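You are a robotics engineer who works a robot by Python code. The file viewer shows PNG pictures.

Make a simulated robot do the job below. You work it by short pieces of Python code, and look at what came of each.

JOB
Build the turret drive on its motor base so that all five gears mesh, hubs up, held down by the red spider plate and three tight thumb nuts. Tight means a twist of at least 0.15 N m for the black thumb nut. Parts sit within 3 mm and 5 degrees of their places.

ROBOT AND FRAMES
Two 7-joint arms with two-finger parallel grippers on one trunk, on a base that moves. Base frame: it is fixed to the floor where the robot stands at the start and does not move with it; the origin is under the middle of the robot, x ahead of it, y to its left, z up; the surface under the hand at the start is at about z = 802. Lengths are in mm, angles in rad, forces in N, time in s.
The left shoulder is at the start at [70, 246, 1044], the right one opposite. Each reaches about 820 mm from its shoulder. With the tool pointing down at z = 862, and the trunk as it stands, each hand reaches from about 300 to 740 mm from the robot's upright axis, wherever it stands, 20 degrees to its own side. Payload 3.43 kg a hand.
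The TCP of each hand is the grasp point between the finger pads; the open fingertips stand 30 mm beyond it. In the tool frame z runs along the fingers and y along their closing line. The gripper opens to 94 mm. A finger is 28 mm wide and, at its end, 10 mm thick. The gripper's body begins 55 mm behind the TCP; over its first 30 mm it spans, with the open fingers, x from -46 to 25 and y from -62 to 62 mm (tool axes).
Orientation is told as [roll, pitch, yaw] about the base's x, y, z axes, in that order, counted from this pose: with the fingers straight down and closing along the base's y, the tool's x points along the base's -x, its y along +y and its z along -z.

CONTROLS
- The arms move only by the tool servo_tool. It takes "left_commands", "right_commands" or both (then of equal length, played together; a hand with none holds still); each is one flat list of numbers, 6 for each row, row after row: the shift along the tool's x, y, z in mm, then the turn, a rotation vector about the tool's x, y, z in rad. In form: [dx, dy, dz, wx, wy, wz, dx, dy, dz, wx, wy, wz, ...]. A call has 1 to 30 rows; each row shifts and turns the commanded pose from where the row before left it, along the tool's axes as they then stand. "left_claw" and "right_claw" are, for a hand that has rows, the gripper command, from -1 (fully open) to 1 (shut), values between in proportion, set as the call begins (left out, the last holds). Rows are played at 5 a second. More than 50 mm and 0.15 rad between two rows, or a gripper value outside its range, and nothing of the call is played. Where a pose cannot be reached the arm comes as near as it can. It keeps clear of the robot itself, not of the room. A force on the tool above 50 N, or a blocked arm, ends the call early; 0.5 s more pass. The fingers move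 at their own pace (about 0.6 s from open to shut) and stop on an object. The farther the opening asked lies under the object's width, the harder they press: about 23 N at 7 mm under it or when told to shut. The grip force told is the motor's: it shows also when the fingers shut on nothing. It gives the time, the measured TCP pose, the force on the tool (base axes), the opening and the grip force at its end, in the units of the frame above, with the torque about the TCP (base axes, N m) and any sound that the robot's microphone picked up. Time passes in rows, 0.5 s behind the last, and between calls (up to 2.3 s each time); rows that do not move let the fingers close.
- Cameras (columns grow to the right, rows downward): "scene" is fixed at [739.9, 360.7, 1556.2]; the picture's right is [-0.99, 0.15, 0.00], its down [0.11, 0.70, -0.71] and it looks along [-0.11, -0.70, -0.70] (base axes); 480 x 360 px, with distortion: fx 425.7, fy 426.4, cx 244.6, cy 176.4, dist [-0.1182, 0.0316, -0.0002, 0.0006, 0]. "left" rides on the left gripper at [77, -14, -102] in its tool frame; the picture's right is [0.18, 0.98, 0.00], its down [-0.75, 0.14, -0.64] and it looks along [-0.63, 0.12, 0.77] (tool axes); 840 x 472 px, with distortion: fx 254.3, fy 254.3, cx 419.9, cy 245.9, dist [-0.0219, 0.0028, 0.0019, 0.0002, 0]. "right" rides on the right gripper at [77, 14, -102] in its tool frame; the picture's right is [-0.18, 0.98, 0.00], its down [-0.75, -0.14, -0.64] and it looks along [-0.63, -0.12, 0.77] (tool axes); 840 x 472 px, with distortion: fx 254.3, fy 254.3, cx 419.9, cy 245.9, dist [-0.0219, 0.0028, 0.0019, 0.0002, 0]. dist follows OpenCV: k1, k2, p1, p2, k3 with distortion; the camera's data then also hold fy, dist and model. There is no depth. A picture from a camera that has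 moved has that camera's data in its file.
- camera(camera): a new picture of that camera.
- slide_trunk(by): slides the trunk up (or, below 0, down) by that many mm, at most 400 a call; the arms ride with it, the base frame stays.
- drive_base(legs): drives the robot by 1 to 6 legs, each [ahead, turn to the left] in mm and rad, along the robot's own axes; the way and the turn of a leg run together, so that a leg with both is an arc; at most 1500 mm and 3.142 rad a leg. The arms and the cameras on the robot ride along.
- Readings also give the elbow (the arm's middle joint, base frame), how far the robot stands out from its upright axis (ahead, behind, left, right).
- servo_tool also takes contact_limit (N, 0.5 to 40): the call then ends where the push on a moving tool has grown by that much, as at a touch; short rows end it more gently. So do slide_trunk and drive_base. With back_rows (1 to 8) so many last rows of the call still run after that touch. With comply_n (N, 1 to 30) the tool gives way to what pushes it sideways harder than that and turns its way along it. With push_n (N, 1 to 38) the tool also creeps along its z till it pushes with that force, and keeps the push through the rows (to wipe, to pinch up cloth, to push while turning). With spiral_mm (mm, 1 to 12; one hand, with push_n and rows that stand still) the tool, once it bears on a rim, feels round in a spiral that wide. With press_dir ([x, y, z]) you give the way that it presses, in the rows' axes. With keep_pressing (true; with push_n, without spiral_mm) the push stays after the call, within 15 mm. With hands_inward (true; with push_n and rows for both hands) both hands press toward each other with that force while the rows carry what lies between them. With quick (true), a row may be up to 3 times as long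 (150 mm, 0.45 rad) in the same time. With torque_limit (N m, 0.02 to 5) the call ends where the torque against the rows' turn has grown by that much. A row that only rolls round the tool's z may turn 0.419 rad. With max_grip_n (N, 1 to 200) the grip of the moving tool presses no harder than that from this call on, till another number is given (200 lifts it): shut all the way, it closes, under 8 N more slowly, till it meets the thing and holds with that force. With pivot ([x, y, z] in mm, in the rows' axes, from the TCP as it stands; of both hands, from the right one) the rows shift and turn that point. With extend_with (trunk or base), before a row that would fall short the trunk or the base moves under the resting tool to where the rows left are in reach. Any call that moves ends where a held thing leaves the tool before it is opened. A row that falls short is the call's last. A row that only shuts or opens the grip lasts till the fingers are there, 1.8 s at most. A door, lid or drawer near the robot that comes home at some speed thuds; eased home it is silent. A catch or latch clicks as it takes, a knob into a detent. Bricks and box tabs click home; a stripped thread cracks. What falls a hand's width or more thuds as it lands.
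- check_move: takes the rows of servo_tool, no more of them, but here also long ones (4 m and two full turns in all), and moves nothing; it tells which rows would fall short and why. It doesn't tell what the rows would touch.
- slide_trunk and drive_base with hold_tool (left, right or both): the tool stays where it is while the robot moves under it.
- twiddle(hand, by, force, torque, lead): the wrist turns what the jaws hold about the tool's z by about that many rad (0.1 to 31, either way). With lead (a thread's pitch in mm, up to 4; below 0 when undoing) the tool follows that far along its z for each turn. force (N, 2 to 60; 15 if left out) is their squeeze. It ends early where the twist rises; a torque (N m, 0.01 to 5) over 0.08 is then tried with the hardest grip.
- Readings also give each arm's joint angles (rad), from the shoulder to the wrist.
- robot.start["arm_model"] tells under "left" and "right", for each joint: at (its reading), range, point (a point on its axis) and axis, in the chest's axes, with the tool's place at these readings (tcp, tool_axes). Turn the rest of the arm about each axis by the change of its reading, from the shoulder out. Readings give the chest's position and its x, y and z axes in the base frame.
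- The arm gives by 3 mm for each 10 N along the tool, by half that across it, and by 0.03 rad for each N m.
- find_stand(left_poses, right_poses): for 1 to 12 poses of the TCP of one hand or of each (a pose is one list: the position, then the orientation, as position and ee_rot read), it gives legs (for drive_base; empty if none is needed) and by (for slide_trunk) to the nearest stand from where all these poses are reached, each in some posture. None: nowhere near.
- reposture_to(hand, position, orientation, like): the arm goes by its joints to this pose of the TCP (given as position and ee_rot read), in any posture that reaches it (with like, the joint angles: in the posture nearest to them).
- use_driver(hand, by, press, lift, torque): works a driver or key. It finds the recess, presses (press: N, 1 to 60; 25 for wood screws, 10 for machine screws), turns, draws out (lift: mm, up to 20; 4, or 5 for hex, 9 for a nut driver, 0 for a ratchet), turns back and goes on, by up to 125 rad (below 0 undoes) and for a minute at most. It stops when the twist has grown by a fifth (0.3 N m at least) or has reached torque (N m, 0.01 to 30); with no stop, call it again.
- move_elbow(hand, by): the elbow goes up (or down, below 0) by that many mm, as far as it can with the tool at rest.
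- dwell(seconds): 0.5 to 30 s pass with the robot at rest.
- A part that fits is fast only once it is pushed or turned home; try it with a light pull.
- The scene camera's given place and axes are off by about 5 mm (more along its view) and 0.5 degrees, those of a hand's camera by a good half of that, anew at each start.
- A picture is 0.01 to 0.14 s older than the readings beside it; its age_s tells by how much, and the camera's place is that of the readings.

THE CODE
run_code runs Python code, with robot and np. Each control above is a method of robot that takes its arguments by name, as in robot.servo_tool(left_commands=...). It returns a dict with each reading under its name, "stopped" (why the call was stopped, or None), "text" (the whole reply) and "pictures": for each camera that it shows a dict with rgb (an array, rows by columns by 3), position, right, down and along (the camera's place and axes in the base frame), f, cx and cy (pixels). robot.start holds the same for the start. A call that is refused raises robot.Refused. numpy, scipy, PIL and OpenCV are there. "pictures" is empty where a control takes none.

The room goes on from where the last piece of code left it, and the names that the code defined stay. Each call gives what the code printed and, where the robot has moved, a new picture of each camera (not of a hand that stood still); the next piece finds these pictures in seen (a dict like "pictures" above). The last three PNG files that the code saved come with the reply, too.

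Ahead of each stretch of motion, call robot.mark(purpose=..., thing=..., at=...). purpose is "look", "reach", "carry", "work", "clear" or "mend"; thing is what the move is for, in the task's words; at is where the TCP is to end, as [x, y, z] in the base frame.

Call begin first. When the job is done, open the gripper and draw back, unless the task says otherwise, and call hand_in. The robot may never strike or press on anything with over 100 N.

Request:
begin()

```text
The code runs in /workdir/runs/start0.
time_s: 0.0
left_position: [542.6, 31.2, 1161.6]
left_ee_rot: [0.0, -0.001, -0.001]
left_contact_force: [-0.4, 0.2, -0.3]
left_wrist_torque: [0.0, 0.0, -0.01]
left_width: 93.7
left_finger_force: 0.0
left_joint angles: [2.522, -0.192, 0.494, 0.742, 0.639, -2.204, 1.262]
left_elbow: [255.2, 178.4, 1257.9]
right_position: [414.4, -428.2, 1104.0]
right_ee_rot: [0.001, 0.001, 0.0]
right_contact_force: [-0.2, 0.0, 1.1]
right_wrist_torque: [0.02, 0.03, 0.02]
right_width: 93.8
right_finger_force: 0.0
right_joint angles: [2.96, -0.122, -0.637, 1.679, 0.712, -1.665, -0.154]
right_elbow: [147.0, -229.6, 1325.5]
trunk travel left (down, up): [-624.0, 216.0]
robot x, y, heading: [3.5, 1.1, 0.003]
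stands out: [598.0, 272.0, 310.0, 490.0]
chest position: [0.6, 0.3, 1044.0]
chest axes: [[1.0, 0.0, -0.0001], [0.0, 1.0, 0.0001], [0.0001, -0.0001, 1.0]]
at 0 s; pictures: scene, right, left
```

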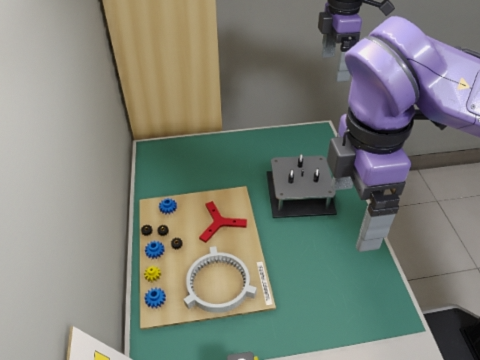

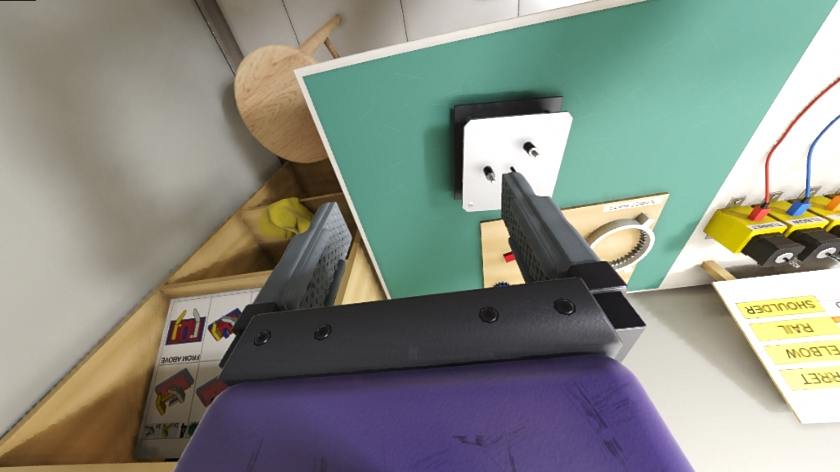

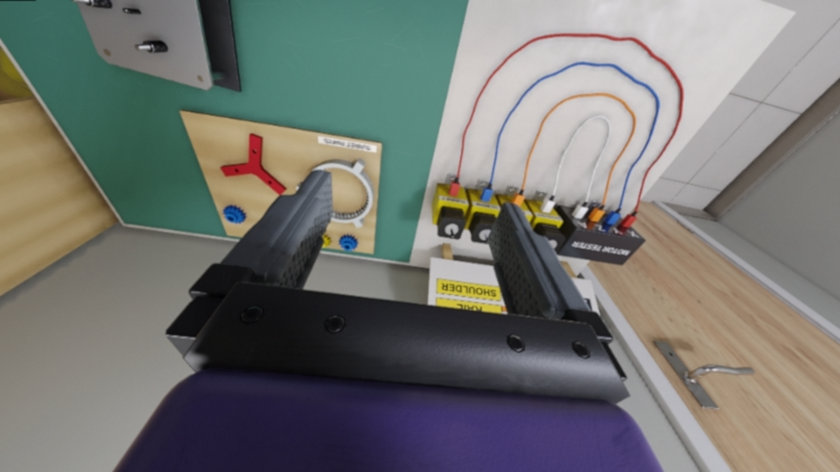

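```python
import numpy as np, cv2
from PIL import Image
print(robot.start.keys())
print(robot.start['text'])
P=robot.start['pictures']
for k,v in P.items():
    print(k,{a:(b if a!='rgb' else b.shape) for a,b in v.items()})
def crop(p,box,s,name):
    im=p['rgb'] if isinstance(p,dict) else p
    x0,y0,x1,y1=box
    c=cv2.resize(im[y0:y1,x0:x1],None,fx=s,fy=s,interpolation=cv2.INTER_CUBIC)
    Image.fromarray(c).save(name)
crop(P['scene'],(120,140,360,340),5,'a.png')
crop(P['right'],(120,270,290,472),5,'b.png')
crop(P['right'],(430,80,690,300),4,'c.png')
print(robot.start['arm_model'])
```

```text
dict_keys(['stopped', 'text', 'time_s', 'left_position', 'left_ee_rot', 'left_contact_force', 'left_wrist_torque', 'left_width', 'left_finger_force', 'left_joint angles', 'left_elbow', 'right_position', 'right_ee_rot', 'right_contact_force', 'right_wrist_torque', 'right_width', 'right_finger_force', 'right_joint angles', 'right_elbow', 'trunk travel left (down, up)', 'robot x, y, heading', 'stands out', 'chest position', 'chest axes', 'pictures', 'arm_model'])
time_s: 0.0
left_position: [542.6, 31.2, 1161.6]
left_ee_rot: [0.0, -0.001, -0.001]
left_contact_force: [-0.4, 0.2, -0.3]
left_wrist_torque: [0.0, 0.0, -0.01]
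left_width: 93.7
left_finger_force: 0.0
left_joint angles: [2.522, -0.192, 0.494, 0.742, 0.639, -2.204, 1.262]
left_elbow: [255.2, 178.4, 1257.9]
right_position: [414.4, -428.2, 1104.0]
right_ee_rot: [0.001, 0.001, 0.0]
right_contact_force: [-0.2, 0.0, 1.1]
right_wrist_torque: [0.02, 0.03, 0.02]
right_width: 93.8
right_finger_force: 0.0
right_joint angles: [2.96, -0.122, -0.637, 1.679, 0.712, -1.665, -0.154]
right_elbow: [147.0, -229.6, 1325.5]
trunk travel left (down, up): [-624.0, 216.0]
robot x, y, heading: [3.5, 1.1, 0.003]
stands out: [598.0, 272.0, 310.0, 490.0]
chest position: [0.6, 0.3, 1044.0]
chest axes: [[1.0, 0.0, -0.0001], [0.0, 1.0, 0.0001], [0.0001, -0.0001, 1.0]]
scene {'position': array([ 739.9,  360.7, 1556.2]), 'right': array([-0.9888,  0.1495,  0.    ]), 'down': array([ 0.1053,  0.6966, -0.7097]), 'along': array([-0.1061, -0.7017, -0.7045]), 'f': 425.7, 'cx': 244.6, 'cy': 176.4, 'fy': 426.4, 'dist': array([-0.1182,  0.0316, -0.0002,  0.0006,  0.    ]), 'model': 'radial', 'age_s': 0.061, 'rgb': (360, 480, 3)}
right {'position': array([ 338.6, -412.3, 1205.3]), 'right': array([ 0.1842,  0.9829, -0.    ]), 'down': array([ 0.7543, -0.1413,  0.6411]), 'along': array([ 0.6301, -0.1181, -0.7674]), 'f': 254.3, 'cx': 419.9, 'cy': 245.9, 'fy': 254.3, 'dist': array([-0.0219,  0.0028,  0.0019,  0.0002,  0.    ]), 'model': 'radial', 'age_s': 0.03, 'rgb': (472, 840, 3)}
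left {'position': array([ 463.6,   18.2, 1264. ]), 'right': array([-1.837e-01,  9.830e-01,  3.000e-04]), 'down': array([0.7524, 0.1404, 0.6435]), 'along': array([ 0.6326,  0.1184, -0.7654]), 'f': 254.3, 'cx': 419.9, 'cy': 245.9, 'fy': 254.3, 'dist': array([-0.0219,  0.0028,  0.0019,  0.0002,  0.    ]), 'model': 'radial', 'age_s': 0.048, 'rgb': (472, 840, 3)}
{'left': {'at': [2.52252, -0.19199, 0.4941, 0.74176, 0.63827, -2.20522, 1.26222], 'range': [[-1.15192, 2.96706], [-0.40143, 2.56563], [-2.56563, 2.56563], [0.03491, 2.51327], [-2.86234, 2.86234], [-2.86234, 2.86234], [-3.00197, 3.00197]], 'point': [[69.9, 177.2, 0.1], [69.9, 246.4, 0.0], [119.3, 229.8, 69.5], [254.5, 177.4, 214.2], [344.3, 135.0, 263.9], [542.0, 31.5, 308.1], [542.0, 31.5, 253.1]], 'axis': [[0.0, -1.0, 0.0001], [-0.8145, 0.0001, 0.5801], [-0.5695, 0.1907, -0.7996], [0.4837, 0.8642, -0.1384], [-0.8689, 0.4551, -0.1947], [-0.8253, -0.2627, 0.4999], [-0.0004, 0.0003, 1.0]], 'slides': [False, False, False, False, False, False, False], 'tcp': [542.0, 31.5, 118.1], 'tool_axes': [[-1.0, 0.0002, -0.0004], [0.0002, 1.0, -0.0003], [0.0004, -0.0003, -1.0]]}, 'right': {'at': [2.96008, -0.12182, -0.63687, 1.67883, 0.7114, -1.66592, -0.15289], 'range': [[-1.15192, 2.96706], [-0.40143, 2.56563], [-2.56563, 2.56563], [0.03491, 2.51327], [-2.86234, 2.86234], [-2.86234, 2.86234], [-3.00197, 3.00197]], 'point': [[69.9, -176.9, 0.1], [69.9, -246.2, 0.1], [85.4, -235.6, 84.9], [145.5, -228.5, 280.6], [236.9, -291.0, 290.0], [414.2, -427.4, 249.3], [414.2, -427.4, 194.3]], 'axis': [[0.0, -1.0, 0.0001], [0.9836, 0.0, -0.1804], [0.1791, 0.1216, 0.9763], [0.5673, 0.798, -0.2034], [0.7798, -0.6, -0.1788], [-0.1317, -0.8558, -0.5002], [0.0003, 0.0, -1.0]], 'slides': [False, False, False, False, False, False, False], 'tcp': [414.3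, -427.4, 59.3], 'tool_axes': [[-1.0, 0.0, -0.0003], [0.0, 1.0, 0.0], [0.0003, 0.0, -1.0]]}}
at 0 s; pictures: a.png, b.png, c.png
```

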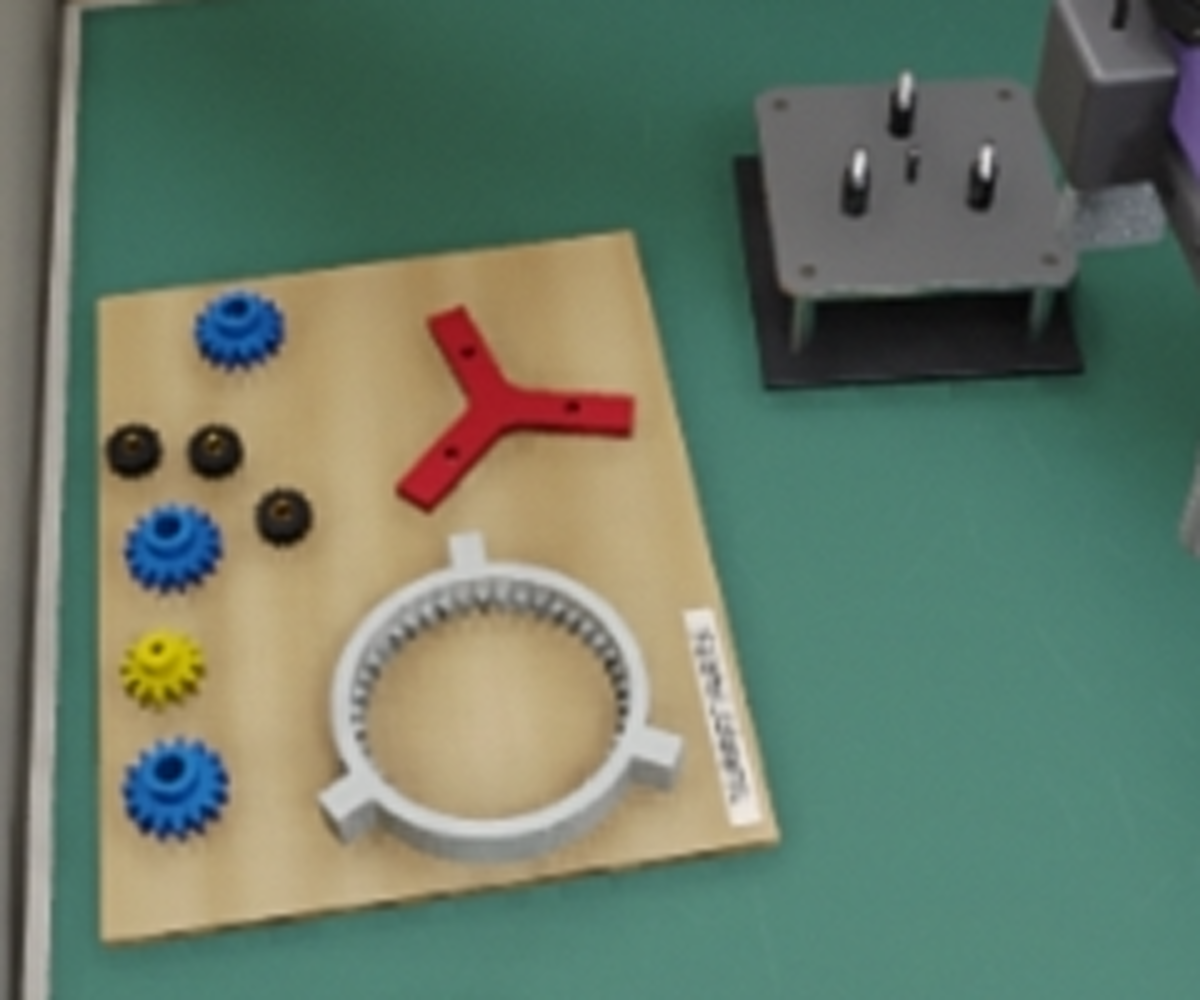

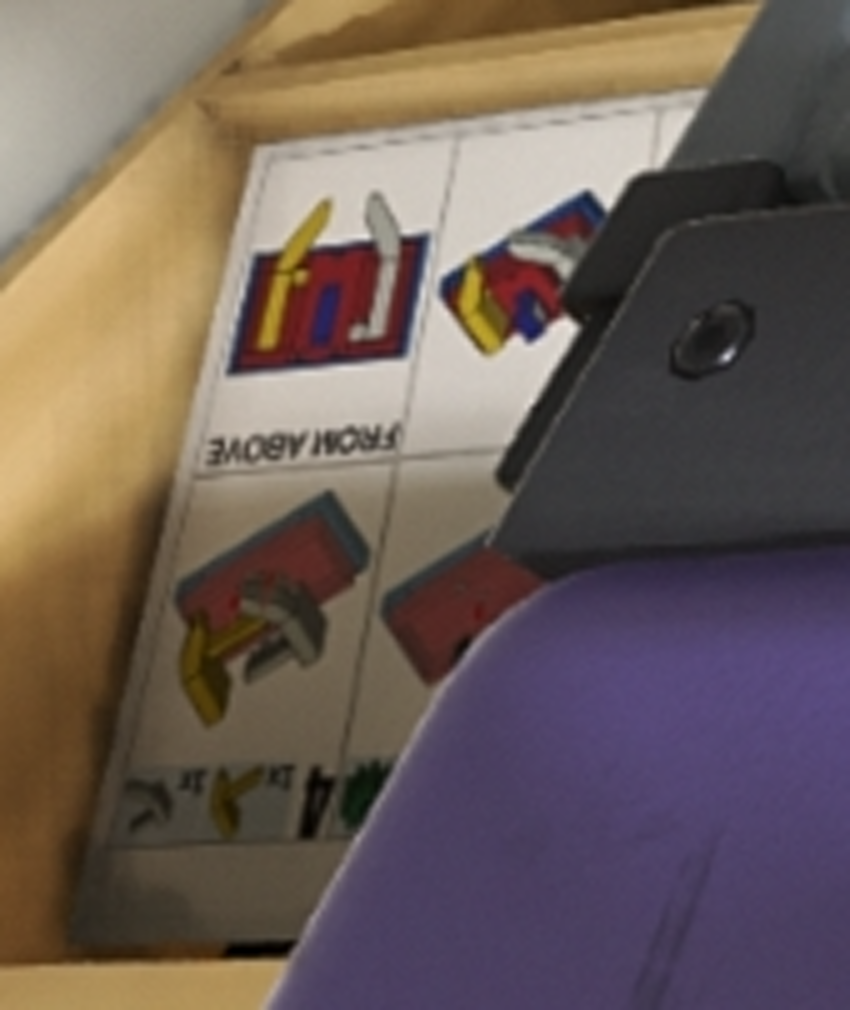

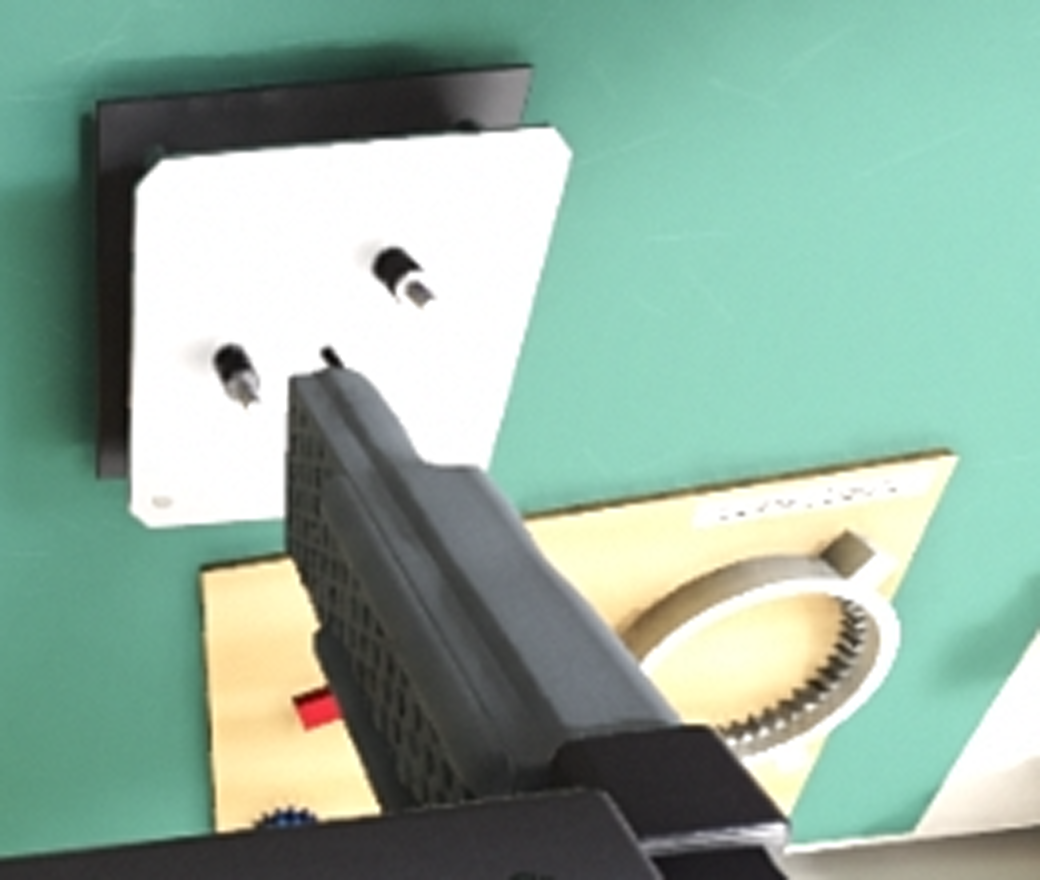

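```python
from scipy.spatial.transform import Rotation as Rot
from scipy.optimize import least_squares
def Kmat(p): return np.array([[p['f'],0,p['cx']],[0,p.get('fy',p['f']),p['cy']],[0,0,1.]])
def Rcam(p):
    M=np.array([p['right'],p['down'],p['along']],float)
    u,s,vt=np.linalg.svd(M); return u@vt
def proj(p,X):
    X=np.atleast_2d(np.array(X,float))
    Xc=(X-p['position'])@Rcam(p).T
    x=Xc[:,0]/Xc[:,2]; y=Xc[:,1]/Xc[:,2]
    k1,k2,p1,p2,k3=p['dist']; r2=x*x+y*y
    rad=1+k1*r2+k2*r2*r2+k3*r2**3
    xd=x*rad+2*p1*x*y+p2*(r2+2*x*x); yd=y*rad+p1*(r2+2*y*y)+2*p2*x*y
    return np.stack([p['f']*xd+p['cx'],p.get('fy',p['f'])*yd+p['cy']],1)
def ray(p,uv):
    uv=np.array(uv,float).reshape(-1,1,2)
    n=cv2.undistortPointsIter(uv,Kmat(p),np.array(p['dist'],float),None,None,(cv2.TERM_CRITERIA_COUNT|cv2.TERM_CRITERIA_EPS,50,1e-9)).reshape(-1,2)
    d=np.c_[n,np.ones(len(n))]@Rcam(p)
    return d/np.linalg.norm(d,axis=1,keepdims=True)
def onz(p,uv,z):
    d=ray(p,uv); t=(z-p['position'][2])/d[:,2]
    return (p['position']+d*t[:,None]).squeeze()
def tri(obs):
    A=np.zeros((3,3));b=np.zeros(3)
    for p,uv in obs:
        d=ray(p,uv)[0];M=np.eye(3)-np.outer(d,d);A+=M;b+=M@p['position']
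    X=np.linalg.solve(A,b)
    return X,[np.round(proj(p,X)[0]-uv,1) for p,uv in obs]
def avg(cam,n=6):
    ps=[robot.camera(camera=cam)['pictures'][cam] for i in range(n)]
    p=dict(ps[-1]); p['rgb']=np.clip(np.mean([q['rgb'].astype(float) for q in ps],0)+.5,0,255).astype(np.uint8)
    return p
def gcrop(p,box,s,name,step=10,pts=None,gamma=1.0):
    im=p['rgb']; x0,y0,x1,y1=box
    c=cv2.resize(im[y0:y1,x0:x1],None,fx=s,fy=s,interpolation=cv2.INTER_CUBIC)
    if gamma!=1: c=(255*(c/255.)**gamma).astype(np.uint8)
    c=np.ascontiguousarray(c)
    for x in range((x0//step+1)*step,x1,step):
        X=int((x-x0+.5)*s); cv2.line(c,(X,0),(X,8),(255,0,255),1); cv2.putText(c,str(x),(X-12,20),0,.4,(255,0,255),1)
    for y in range((y0//step+1)*step,y1,step):
        Y=int((y-y0+.5)*s); cv2.line(c,(0,Y),(8,Y),(255,0,255),1); cv2.putText(c,str(y),(10,Y+4),0,.4,(255,0,255),1)
    if pts is not None:
        for u,v in pts:
            cv2.circle(c,(int(round((u-x0+.5)*s-.5)),int(round((v-y0+.5)*s-.5))),1,(255,0,255),-1)
    Image.fromarray(c).save(name)
np.set_printoptions(precision=3,suppress=True,linewidth=150)
r=robot.camera(camera='scene'); print(r['text'])
S0=avg('scene',8);L0=avg('left',6);R0=avg('right',6)
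r=robot.camera(camera='scene'); print(r['text'])
gcrop(S0,(255,140,350,225),11,'a.png')
gcrop(L0,(60,0,260,110),6,'b.png')
gcrop(L0,(170,100,400,270),5,'c.png')
```

```text
taken
taken
at 0 s; pictures: a.png, b.png, c.png
```

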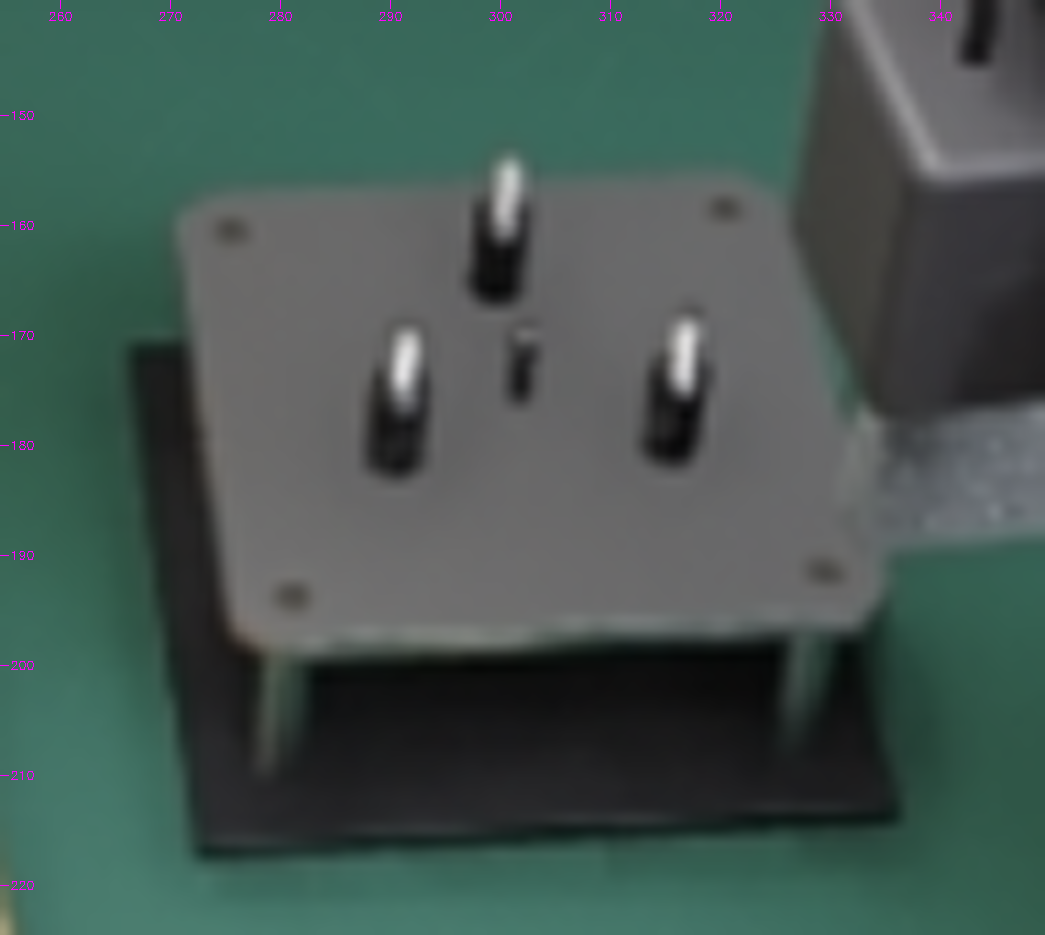

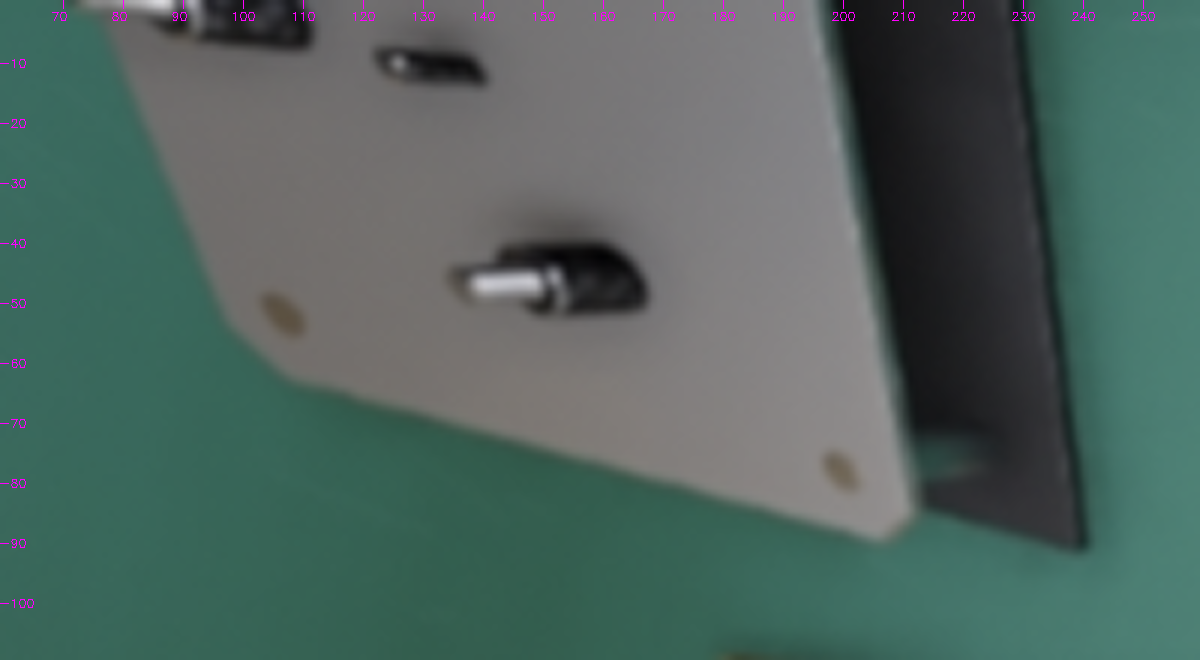

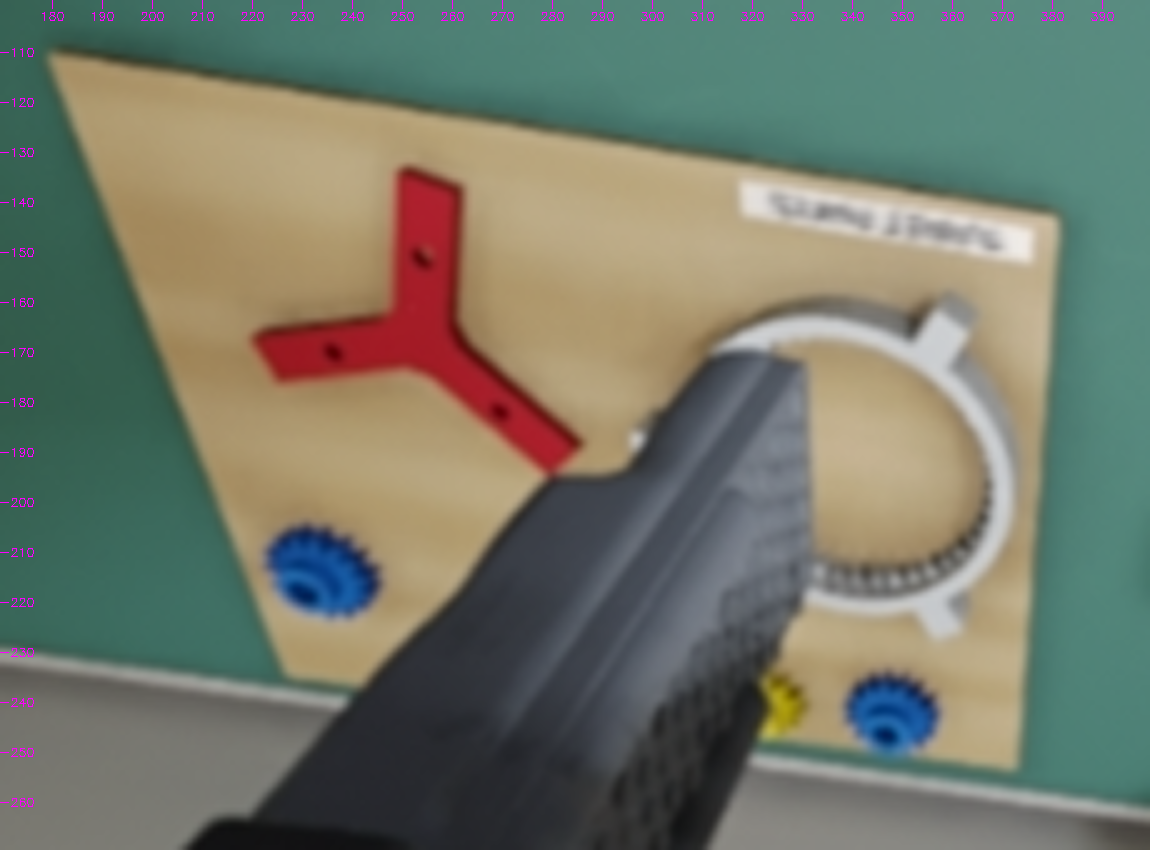

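```python
gcrop(S0,(135,185,280,335),7,'a.png')
gcrop(R0,(445,90,580,220),8,'b.png',gamma=1.5)
def T(name,*obs):
    X,e=tri(obs); print(name,X.round(1),e); return X
T('screw +x+y',(S0,(281.1,193.7)),(L0,(199.6,78)))
T('screw +x-y',(S0,(275.5,160.5)),(L0,(106.8,52)),(R0,(470,205)))
T('tip A',(S0,(291.6,169.5)),(L0,(137.5,46.3)))
T('shaft top',(S0,(302.3,170)),(L0,(124.5,9.5)))
T('spider h1',(S0,(234.1,220.9)),(L0,(254,151)))
T('spider h2',(S0,(213.3,209.9)),(L0,(236.2,170)))
T('spider h3',(S0,(209.9,230.3)),(L0,(269.4,181.8)))
T('board c',(S0,(246.1,185.7)),(L0,(179,110)),(R0,(480,222.5)))
T('board c2',(S0,(275.2,307)),(L0,(381.5,142.5)),(R0,(669,193.5)))
T('board c3',(S0,(140,327.5)),(L0,(373,253.5)))
T('board c4',(S0,(139.3,199.3)),(L0,(226.5,234.7)))
T('blue1',(S0,(167,200.7)),(L0,(230,218.2)))
T('blue3',(S0,(153.3,293)),(L0,(347,246.5)))
```

```text
screw +x+y [ 560.8 -273.1  852.5] [array([0., 0.]), array([-0.1,  0. ])]
screw +x-y [ 551.2 -374.1  862.5] [array([ 1. , -0.5]), array([2.5, 3.6]), array([-0.5, -0.9])]
tip A [ 530.3 -311.4  887.2] [array([0. , 0.1]), array([-0.2,  0. ])]
shaft top [ 498.7 -328.8  864.6] [array([0. , 0.1]), array([-0.1,  0. ])]
spider h1 [ 672.5 -242.6  813.7] [array([-0., -0.]), array([ 0., -0.])]
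spider h2 [ 715.6 -283.2  813.2] [array([-0.1, -0.3]), array([ 0.4, -0.2])]
spider h3 [ 729.1 -225.   814.1] [array([-0.2, -0.5]), array([ 0.6, -0.2])]
board c [ 626.9 -351.9  809.4] [array([ 0.6, -0.4]), array([1.3, 1.6]), array([-0.4, -0.4])]
board c2 [621.9 -21.8 810.5] [array([0.4, 0.2]), array([-0.8,  1.6]), array([ 0.4, -1.2])]
board c3 [880.1 -16.8 812. ] [array([-0.2, -0.4]), array([ 0.3, -0.2])]
board c4 [ 888.1 -350.8  805.7] [array([-0.2, -0.9]), array([ 1.1, -0.4])]
blue1 [ 819.1 -312.4  830.1] [array([-0.1, -0.5]), array([ 0.6, -0.2])]
blue3 [851.2 -73.9 832.6] [array([-0.1, -0.2]), array([ 0.1, -0.1])]
at 0 s; pictures: a.png, b.png
```

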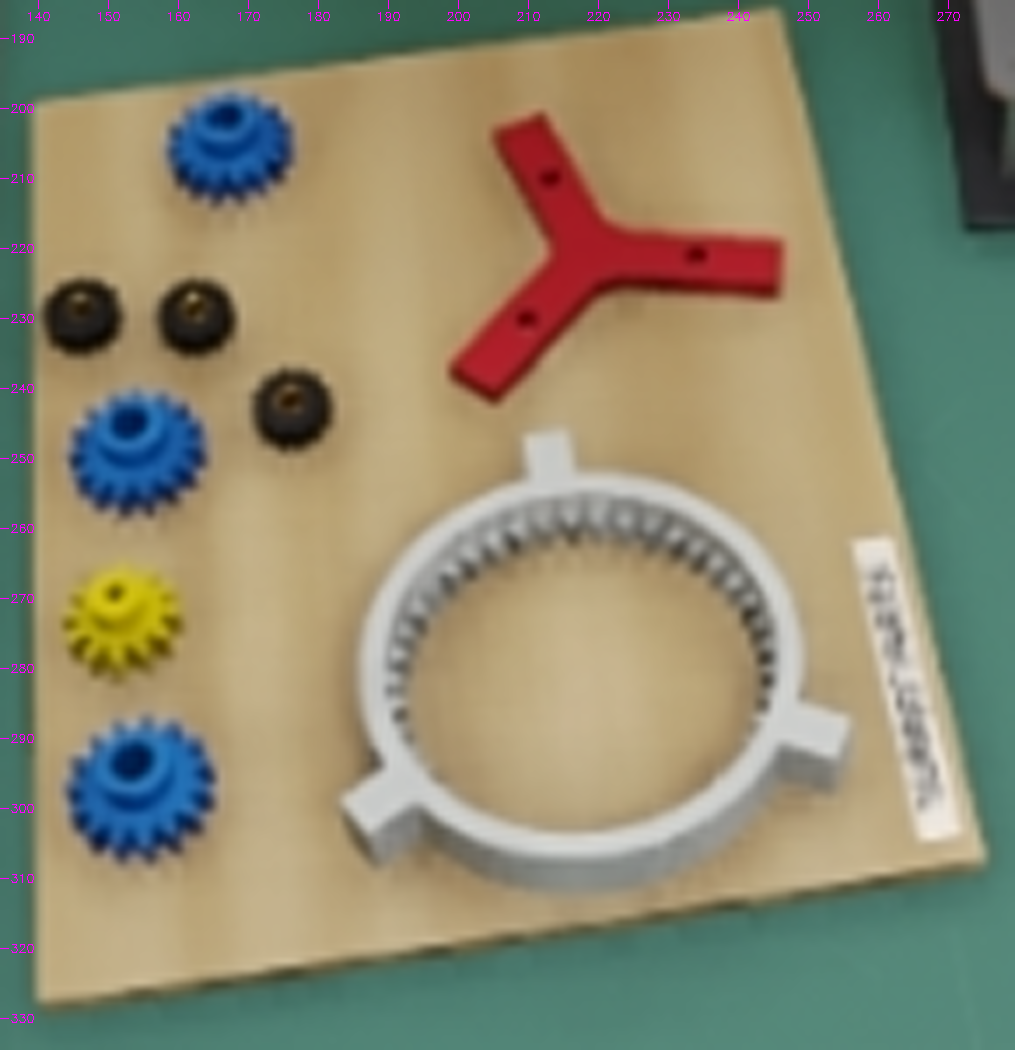

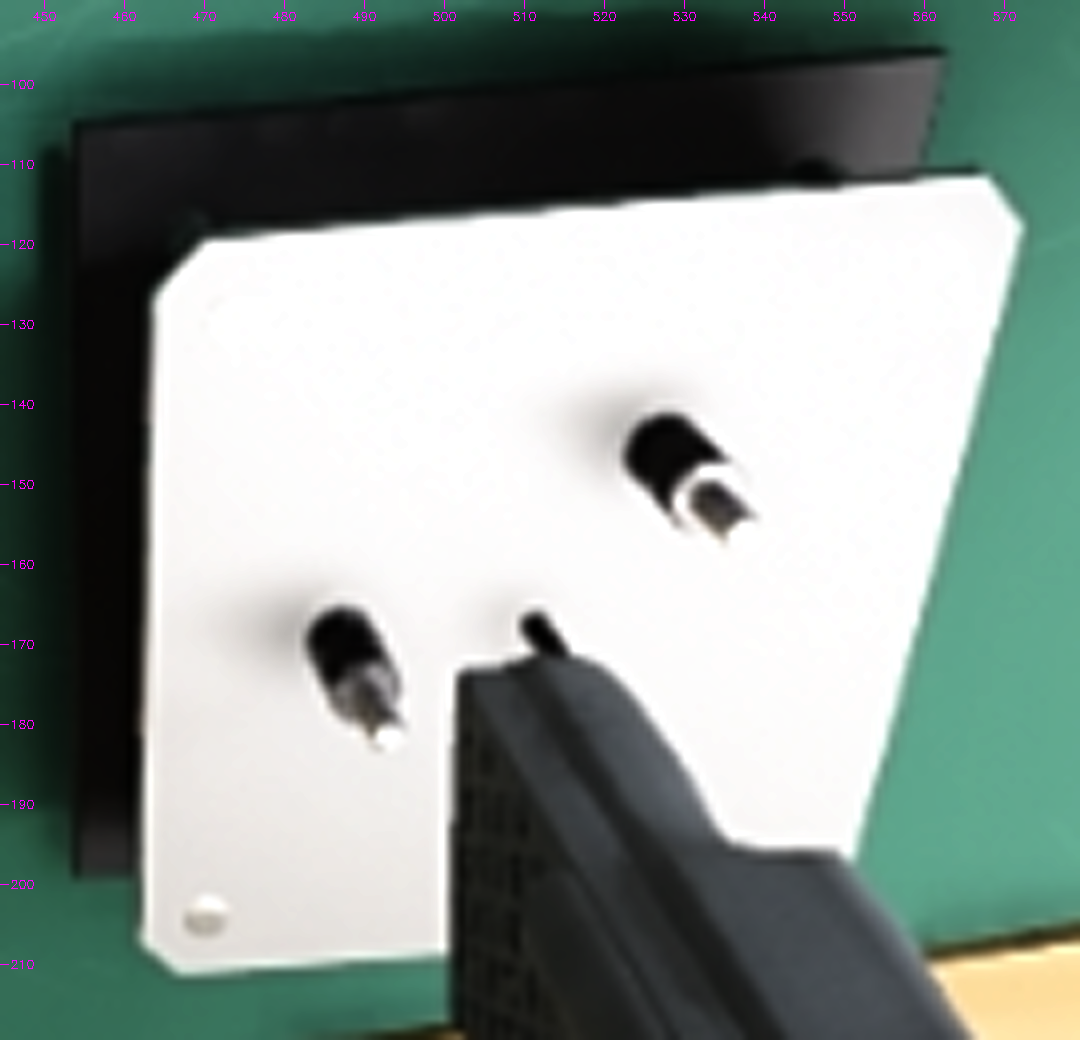

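```python
for n,uv,z in [('blue1',(166.8,201),830),('blue2',(152.9,244.8),830),('blue3',(153.3,293.2),830),('sun',(151,269.2),830),
 ('nut1',(145.9,228.3),823),('nut2',(162.3,228.3),823),('nut3',(176.1,241.5),823),
 ('lug1',(212.6,246.2),830),('lug2',(255,290.2),830),('lug3',(185.3,301.8),830),
 ('postA',(290.4,180.6),852.5),('postB',(315.5,179.6),852.5),('postC',(299.6,165.3),852.5),('shaft',(301.7,175.3),852.5),
 ('s1',(281.1,193.7),852.5),('s2',(275.5,160.5),852.5),('s3',(320.5,158.5),852.5),('s4',(329.6,191.5),852.5),
 ('spA',(246.2,222.3),813),('spB',(208.6,201.9),813),('spC',(202,239.4),813),
 ('tablecorner',(133,139.5),802),('tablecorner2',(330,121),802),('tableedge',(430,330),802),('tableedge far',(125,340),802)]:
    print(n,onz(S0,uv,z).round(1))
ro=onz(S0,[(186,279),(249.2,278),(220,252),(217,307.2),(195,261),(240,299),(240,259)],830)
def fitc(p):
    A=np.c_[2*p[:,:2],np.ones(len(p))];s=np.linalg.lstsq(A,(p[:,:2]**2).sum(1),rcond=None)[0];return s[:2],np.sqrt(s[2]+s[0]**2+s[1]**2)
print(fitc(ro))
def dist(p,a,b,z): return np.linalg.norm(onz(p,a,z)-onz(p,b,z))
print('blue',dist(S0,(144,297),(165.5,297),818),'sun',dist(S0,(143.5,273),(160.7,273),818),'nut',dist(S0,(170.5,243),(182.2,243),815),'hub',dist(S0,(148.3,293),(158.5,293),830),'post',dist(S0,(287.8,180),(293.2,180),852))
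for h in ['right','left']:
    for poses in ([[500,-328,890,0,0,0]],[[851,-74,845,0,0,0]],[[819,-312,845,0,0,0]],[[500,-328,890,0,0,0],[851,-74,845,0,0,0],[819,-312,845,0,0,0],[870,-240,845,0,0,0]]):
        print(h,robot.find_stand(**{h+'_poses':poses})['text'])
```

```text
blue1 [ 819.3 -310.1  830. ]
blue2 [ 851.5 -190.1  830. ]
blue3 [851.4 -74.6 830. ]
sun [ 855.6 -129.9  830. ]
nut1 [ 867.8 -242.4  823. ]
nut2 [ 831.8 -237.2  823. ]
nut3 [ 803.2 -197.1  823. ]
lug1 [ 727.4 -168.6  830. ]
lug2 [657.1 -53.3 830. ]
lug3 [791.3 -47.8 830. ]
postA [ 530.7 -310.6  852.5]
postB [ 471.8 -305.   852.5]
postC [ 497.  -357.9  852.5]
shaft [ 500.3 -323.7  852.5]
s1 [ 560.8 -273.2  852.5]
s2 [ 551.2 -383.3  852.5]
s3 [ 440.  -374.   852.5]
s4 [ 450.  -263.1  852.5]
spA [ 646.2 -235.   813. ]
spB [ 723.9 -308.5  813. ]
spC [ 748.  -202.3  813. ]
tablecorner [ 911.7 -580.8  802. ]
tablecorner2 [ 346.  -579.6  802. ]
tableedge [340.6  70.1 802. ]
tableedge far [909.3   0.5 802. ]
(array([725.095, -90.167]), np.float64(62.54704087123956))
blue 42.04137257887809 sun 35.146717493294226 nut 25.260495472759562 hub 19.766327450459965 post 12.619174053428234
right legs: []
by: 0.0
right legs: [[0.0, 0.321], [237.2, 0.0], [0.0, -0.059]]
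by: 0.0
right legs: [[225.0, 0.0], [0.0, 0.262]]
by: 0.0
right legs: [[0.0, 0.588], [270.4, 0.0], [0.0, -0.065]]
by: 0.0
left legs: [[0.0, -1.25], [237.2, 0.0], [0.0, 1.25]]
by: 0.0
left legs: [[0.0, -0.785], [318.2, 0.0], [0.0, 0.524]]
by: 0.0
left legs: [[0.0, -0.785], [318.2, 0.0], [0.0, 0.262]]
by: 0.0
left legs: [[0.0, -0.785], [318.2, 0.0], [0.0, 0.262]]
by: 0.0
at 0 s; pictures: scene
```

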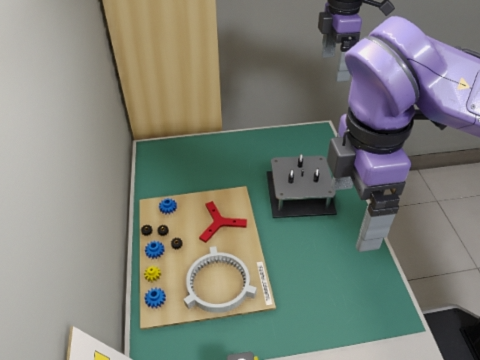

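```python
gcrop(S0,(360,220,480,360),7,'a.png',gamma=0.5)
gcrop(S0,(0,0,480,360),2.5,'b.png',step=40,gamma=0.7)
for z in (0,150,250,350):
    print(z,onz(S0,[(424,313),(457,307),(479,320)],z).round(0).tolist())
print(robot.check_move(right_commands=[-86,100,200,0,0,0])['text'])
gcrop(R0,(150,0,700,200),2,'c.png',step=40)
```

```text
0 [[-91.0, -312.0, 0.0], [-239.0, -312.0, 0.0], [-302.0, -241.0, 0.0]]
150 [[-11.0, -247.0, 150.0], [-145.0, -247.0, 150.0], [-202.0, -183.0, 150.0]]
250 [[43.0, -204.0, 250.0], [-82.0, -204.0, 250.0], [-135.0, -144.0, 250.0]]
350 [[96.0, -161.0, 350.0], [-19.0, -160.0, 350.0], [-68.0, -105.0, 350.0]]
every row is in reach
at 0 s; pictures: scene, a.png, b.png, c.png
```

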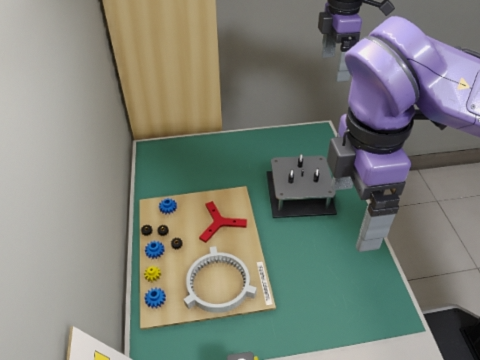

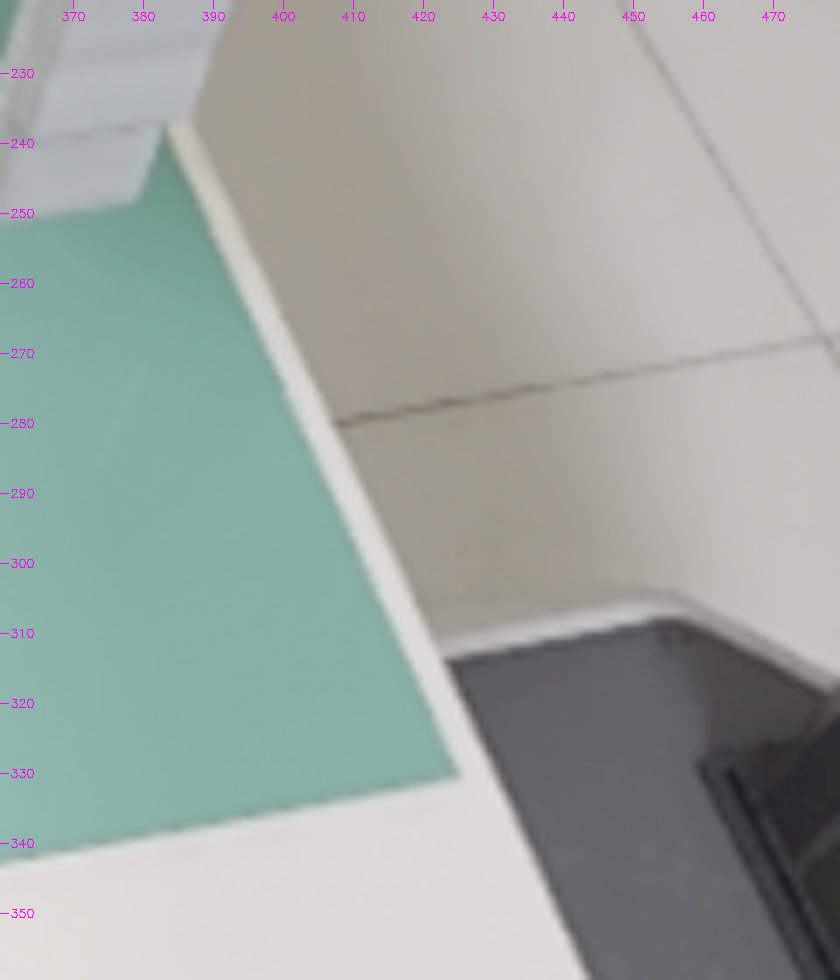

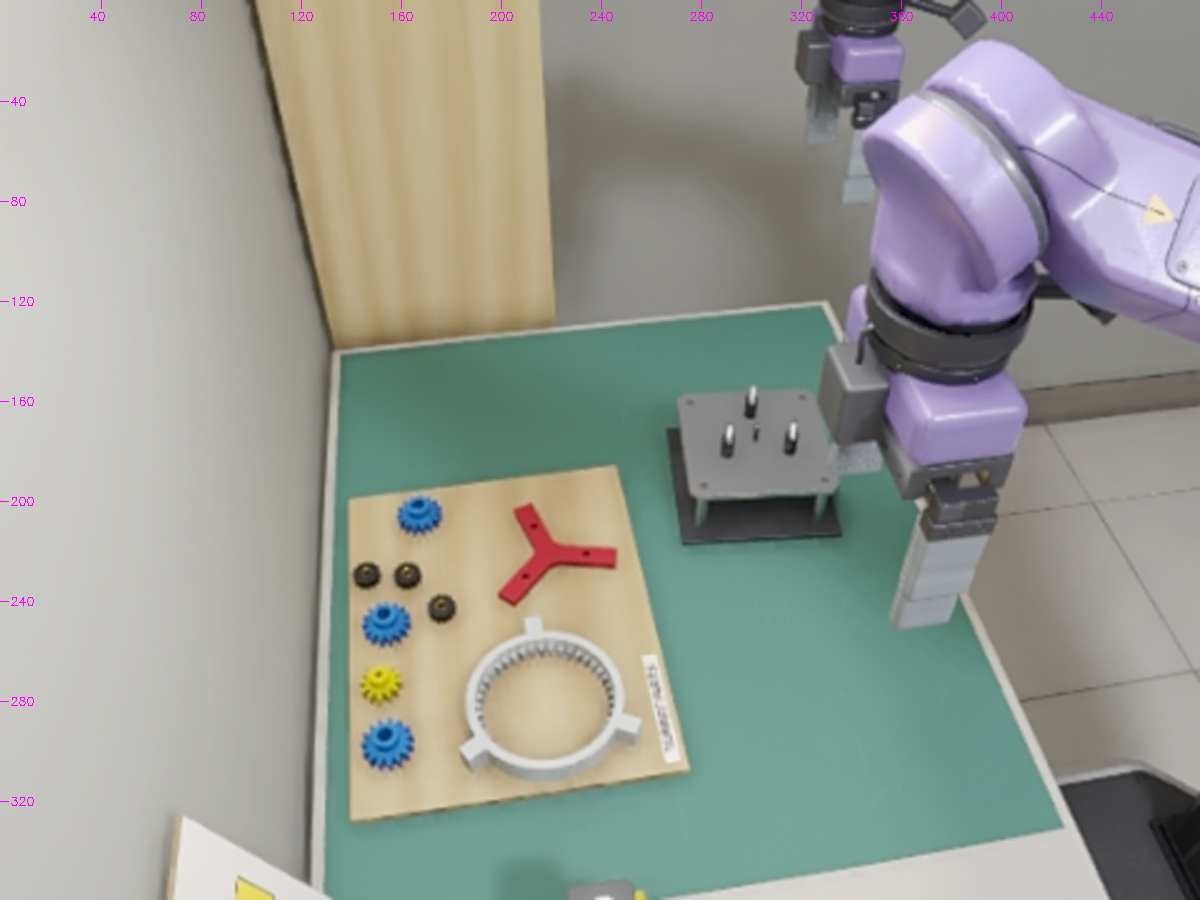

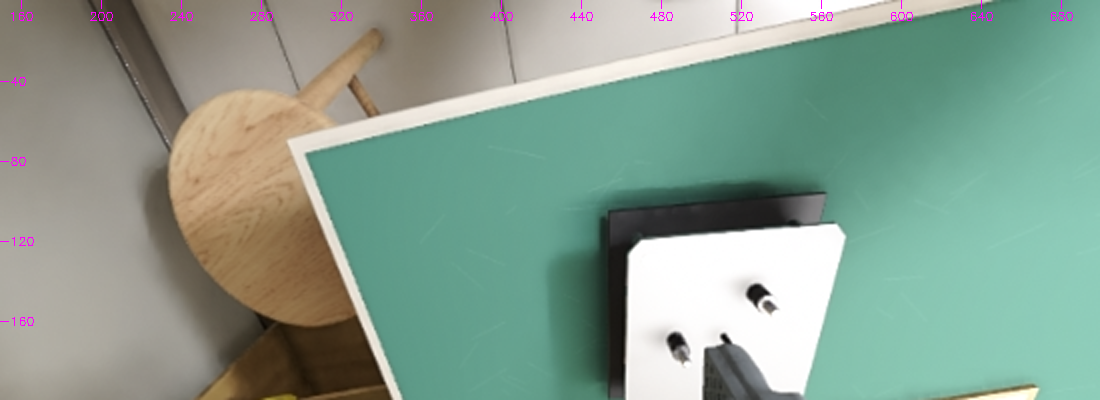

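```python
pts=[]
c=np.array(robot.start['left_position'])
for dx in (-25,46):
    for dy in (-62,62):
        for dz in (55,85): pts.append(c+[dx,dy,dz])
for dx in (-14,14):
    for dy in (-57,57): pts.append(c+[dx,dy,-30])
for dz in range(0,260,20): pts.append(c+[0,0,dz])
gcrop(S0,(300,0,480,260),4.5,'a.png',pts=proj(S0,pts))
gcrop(L0,(0,0,480,472),2.4,'b.png',step=40)
gcrop(R0,(0,0,840,472),1.6,'c.png',step=40)
```

```text
at 0 s; pictures: a.png, b.png, c.png
```

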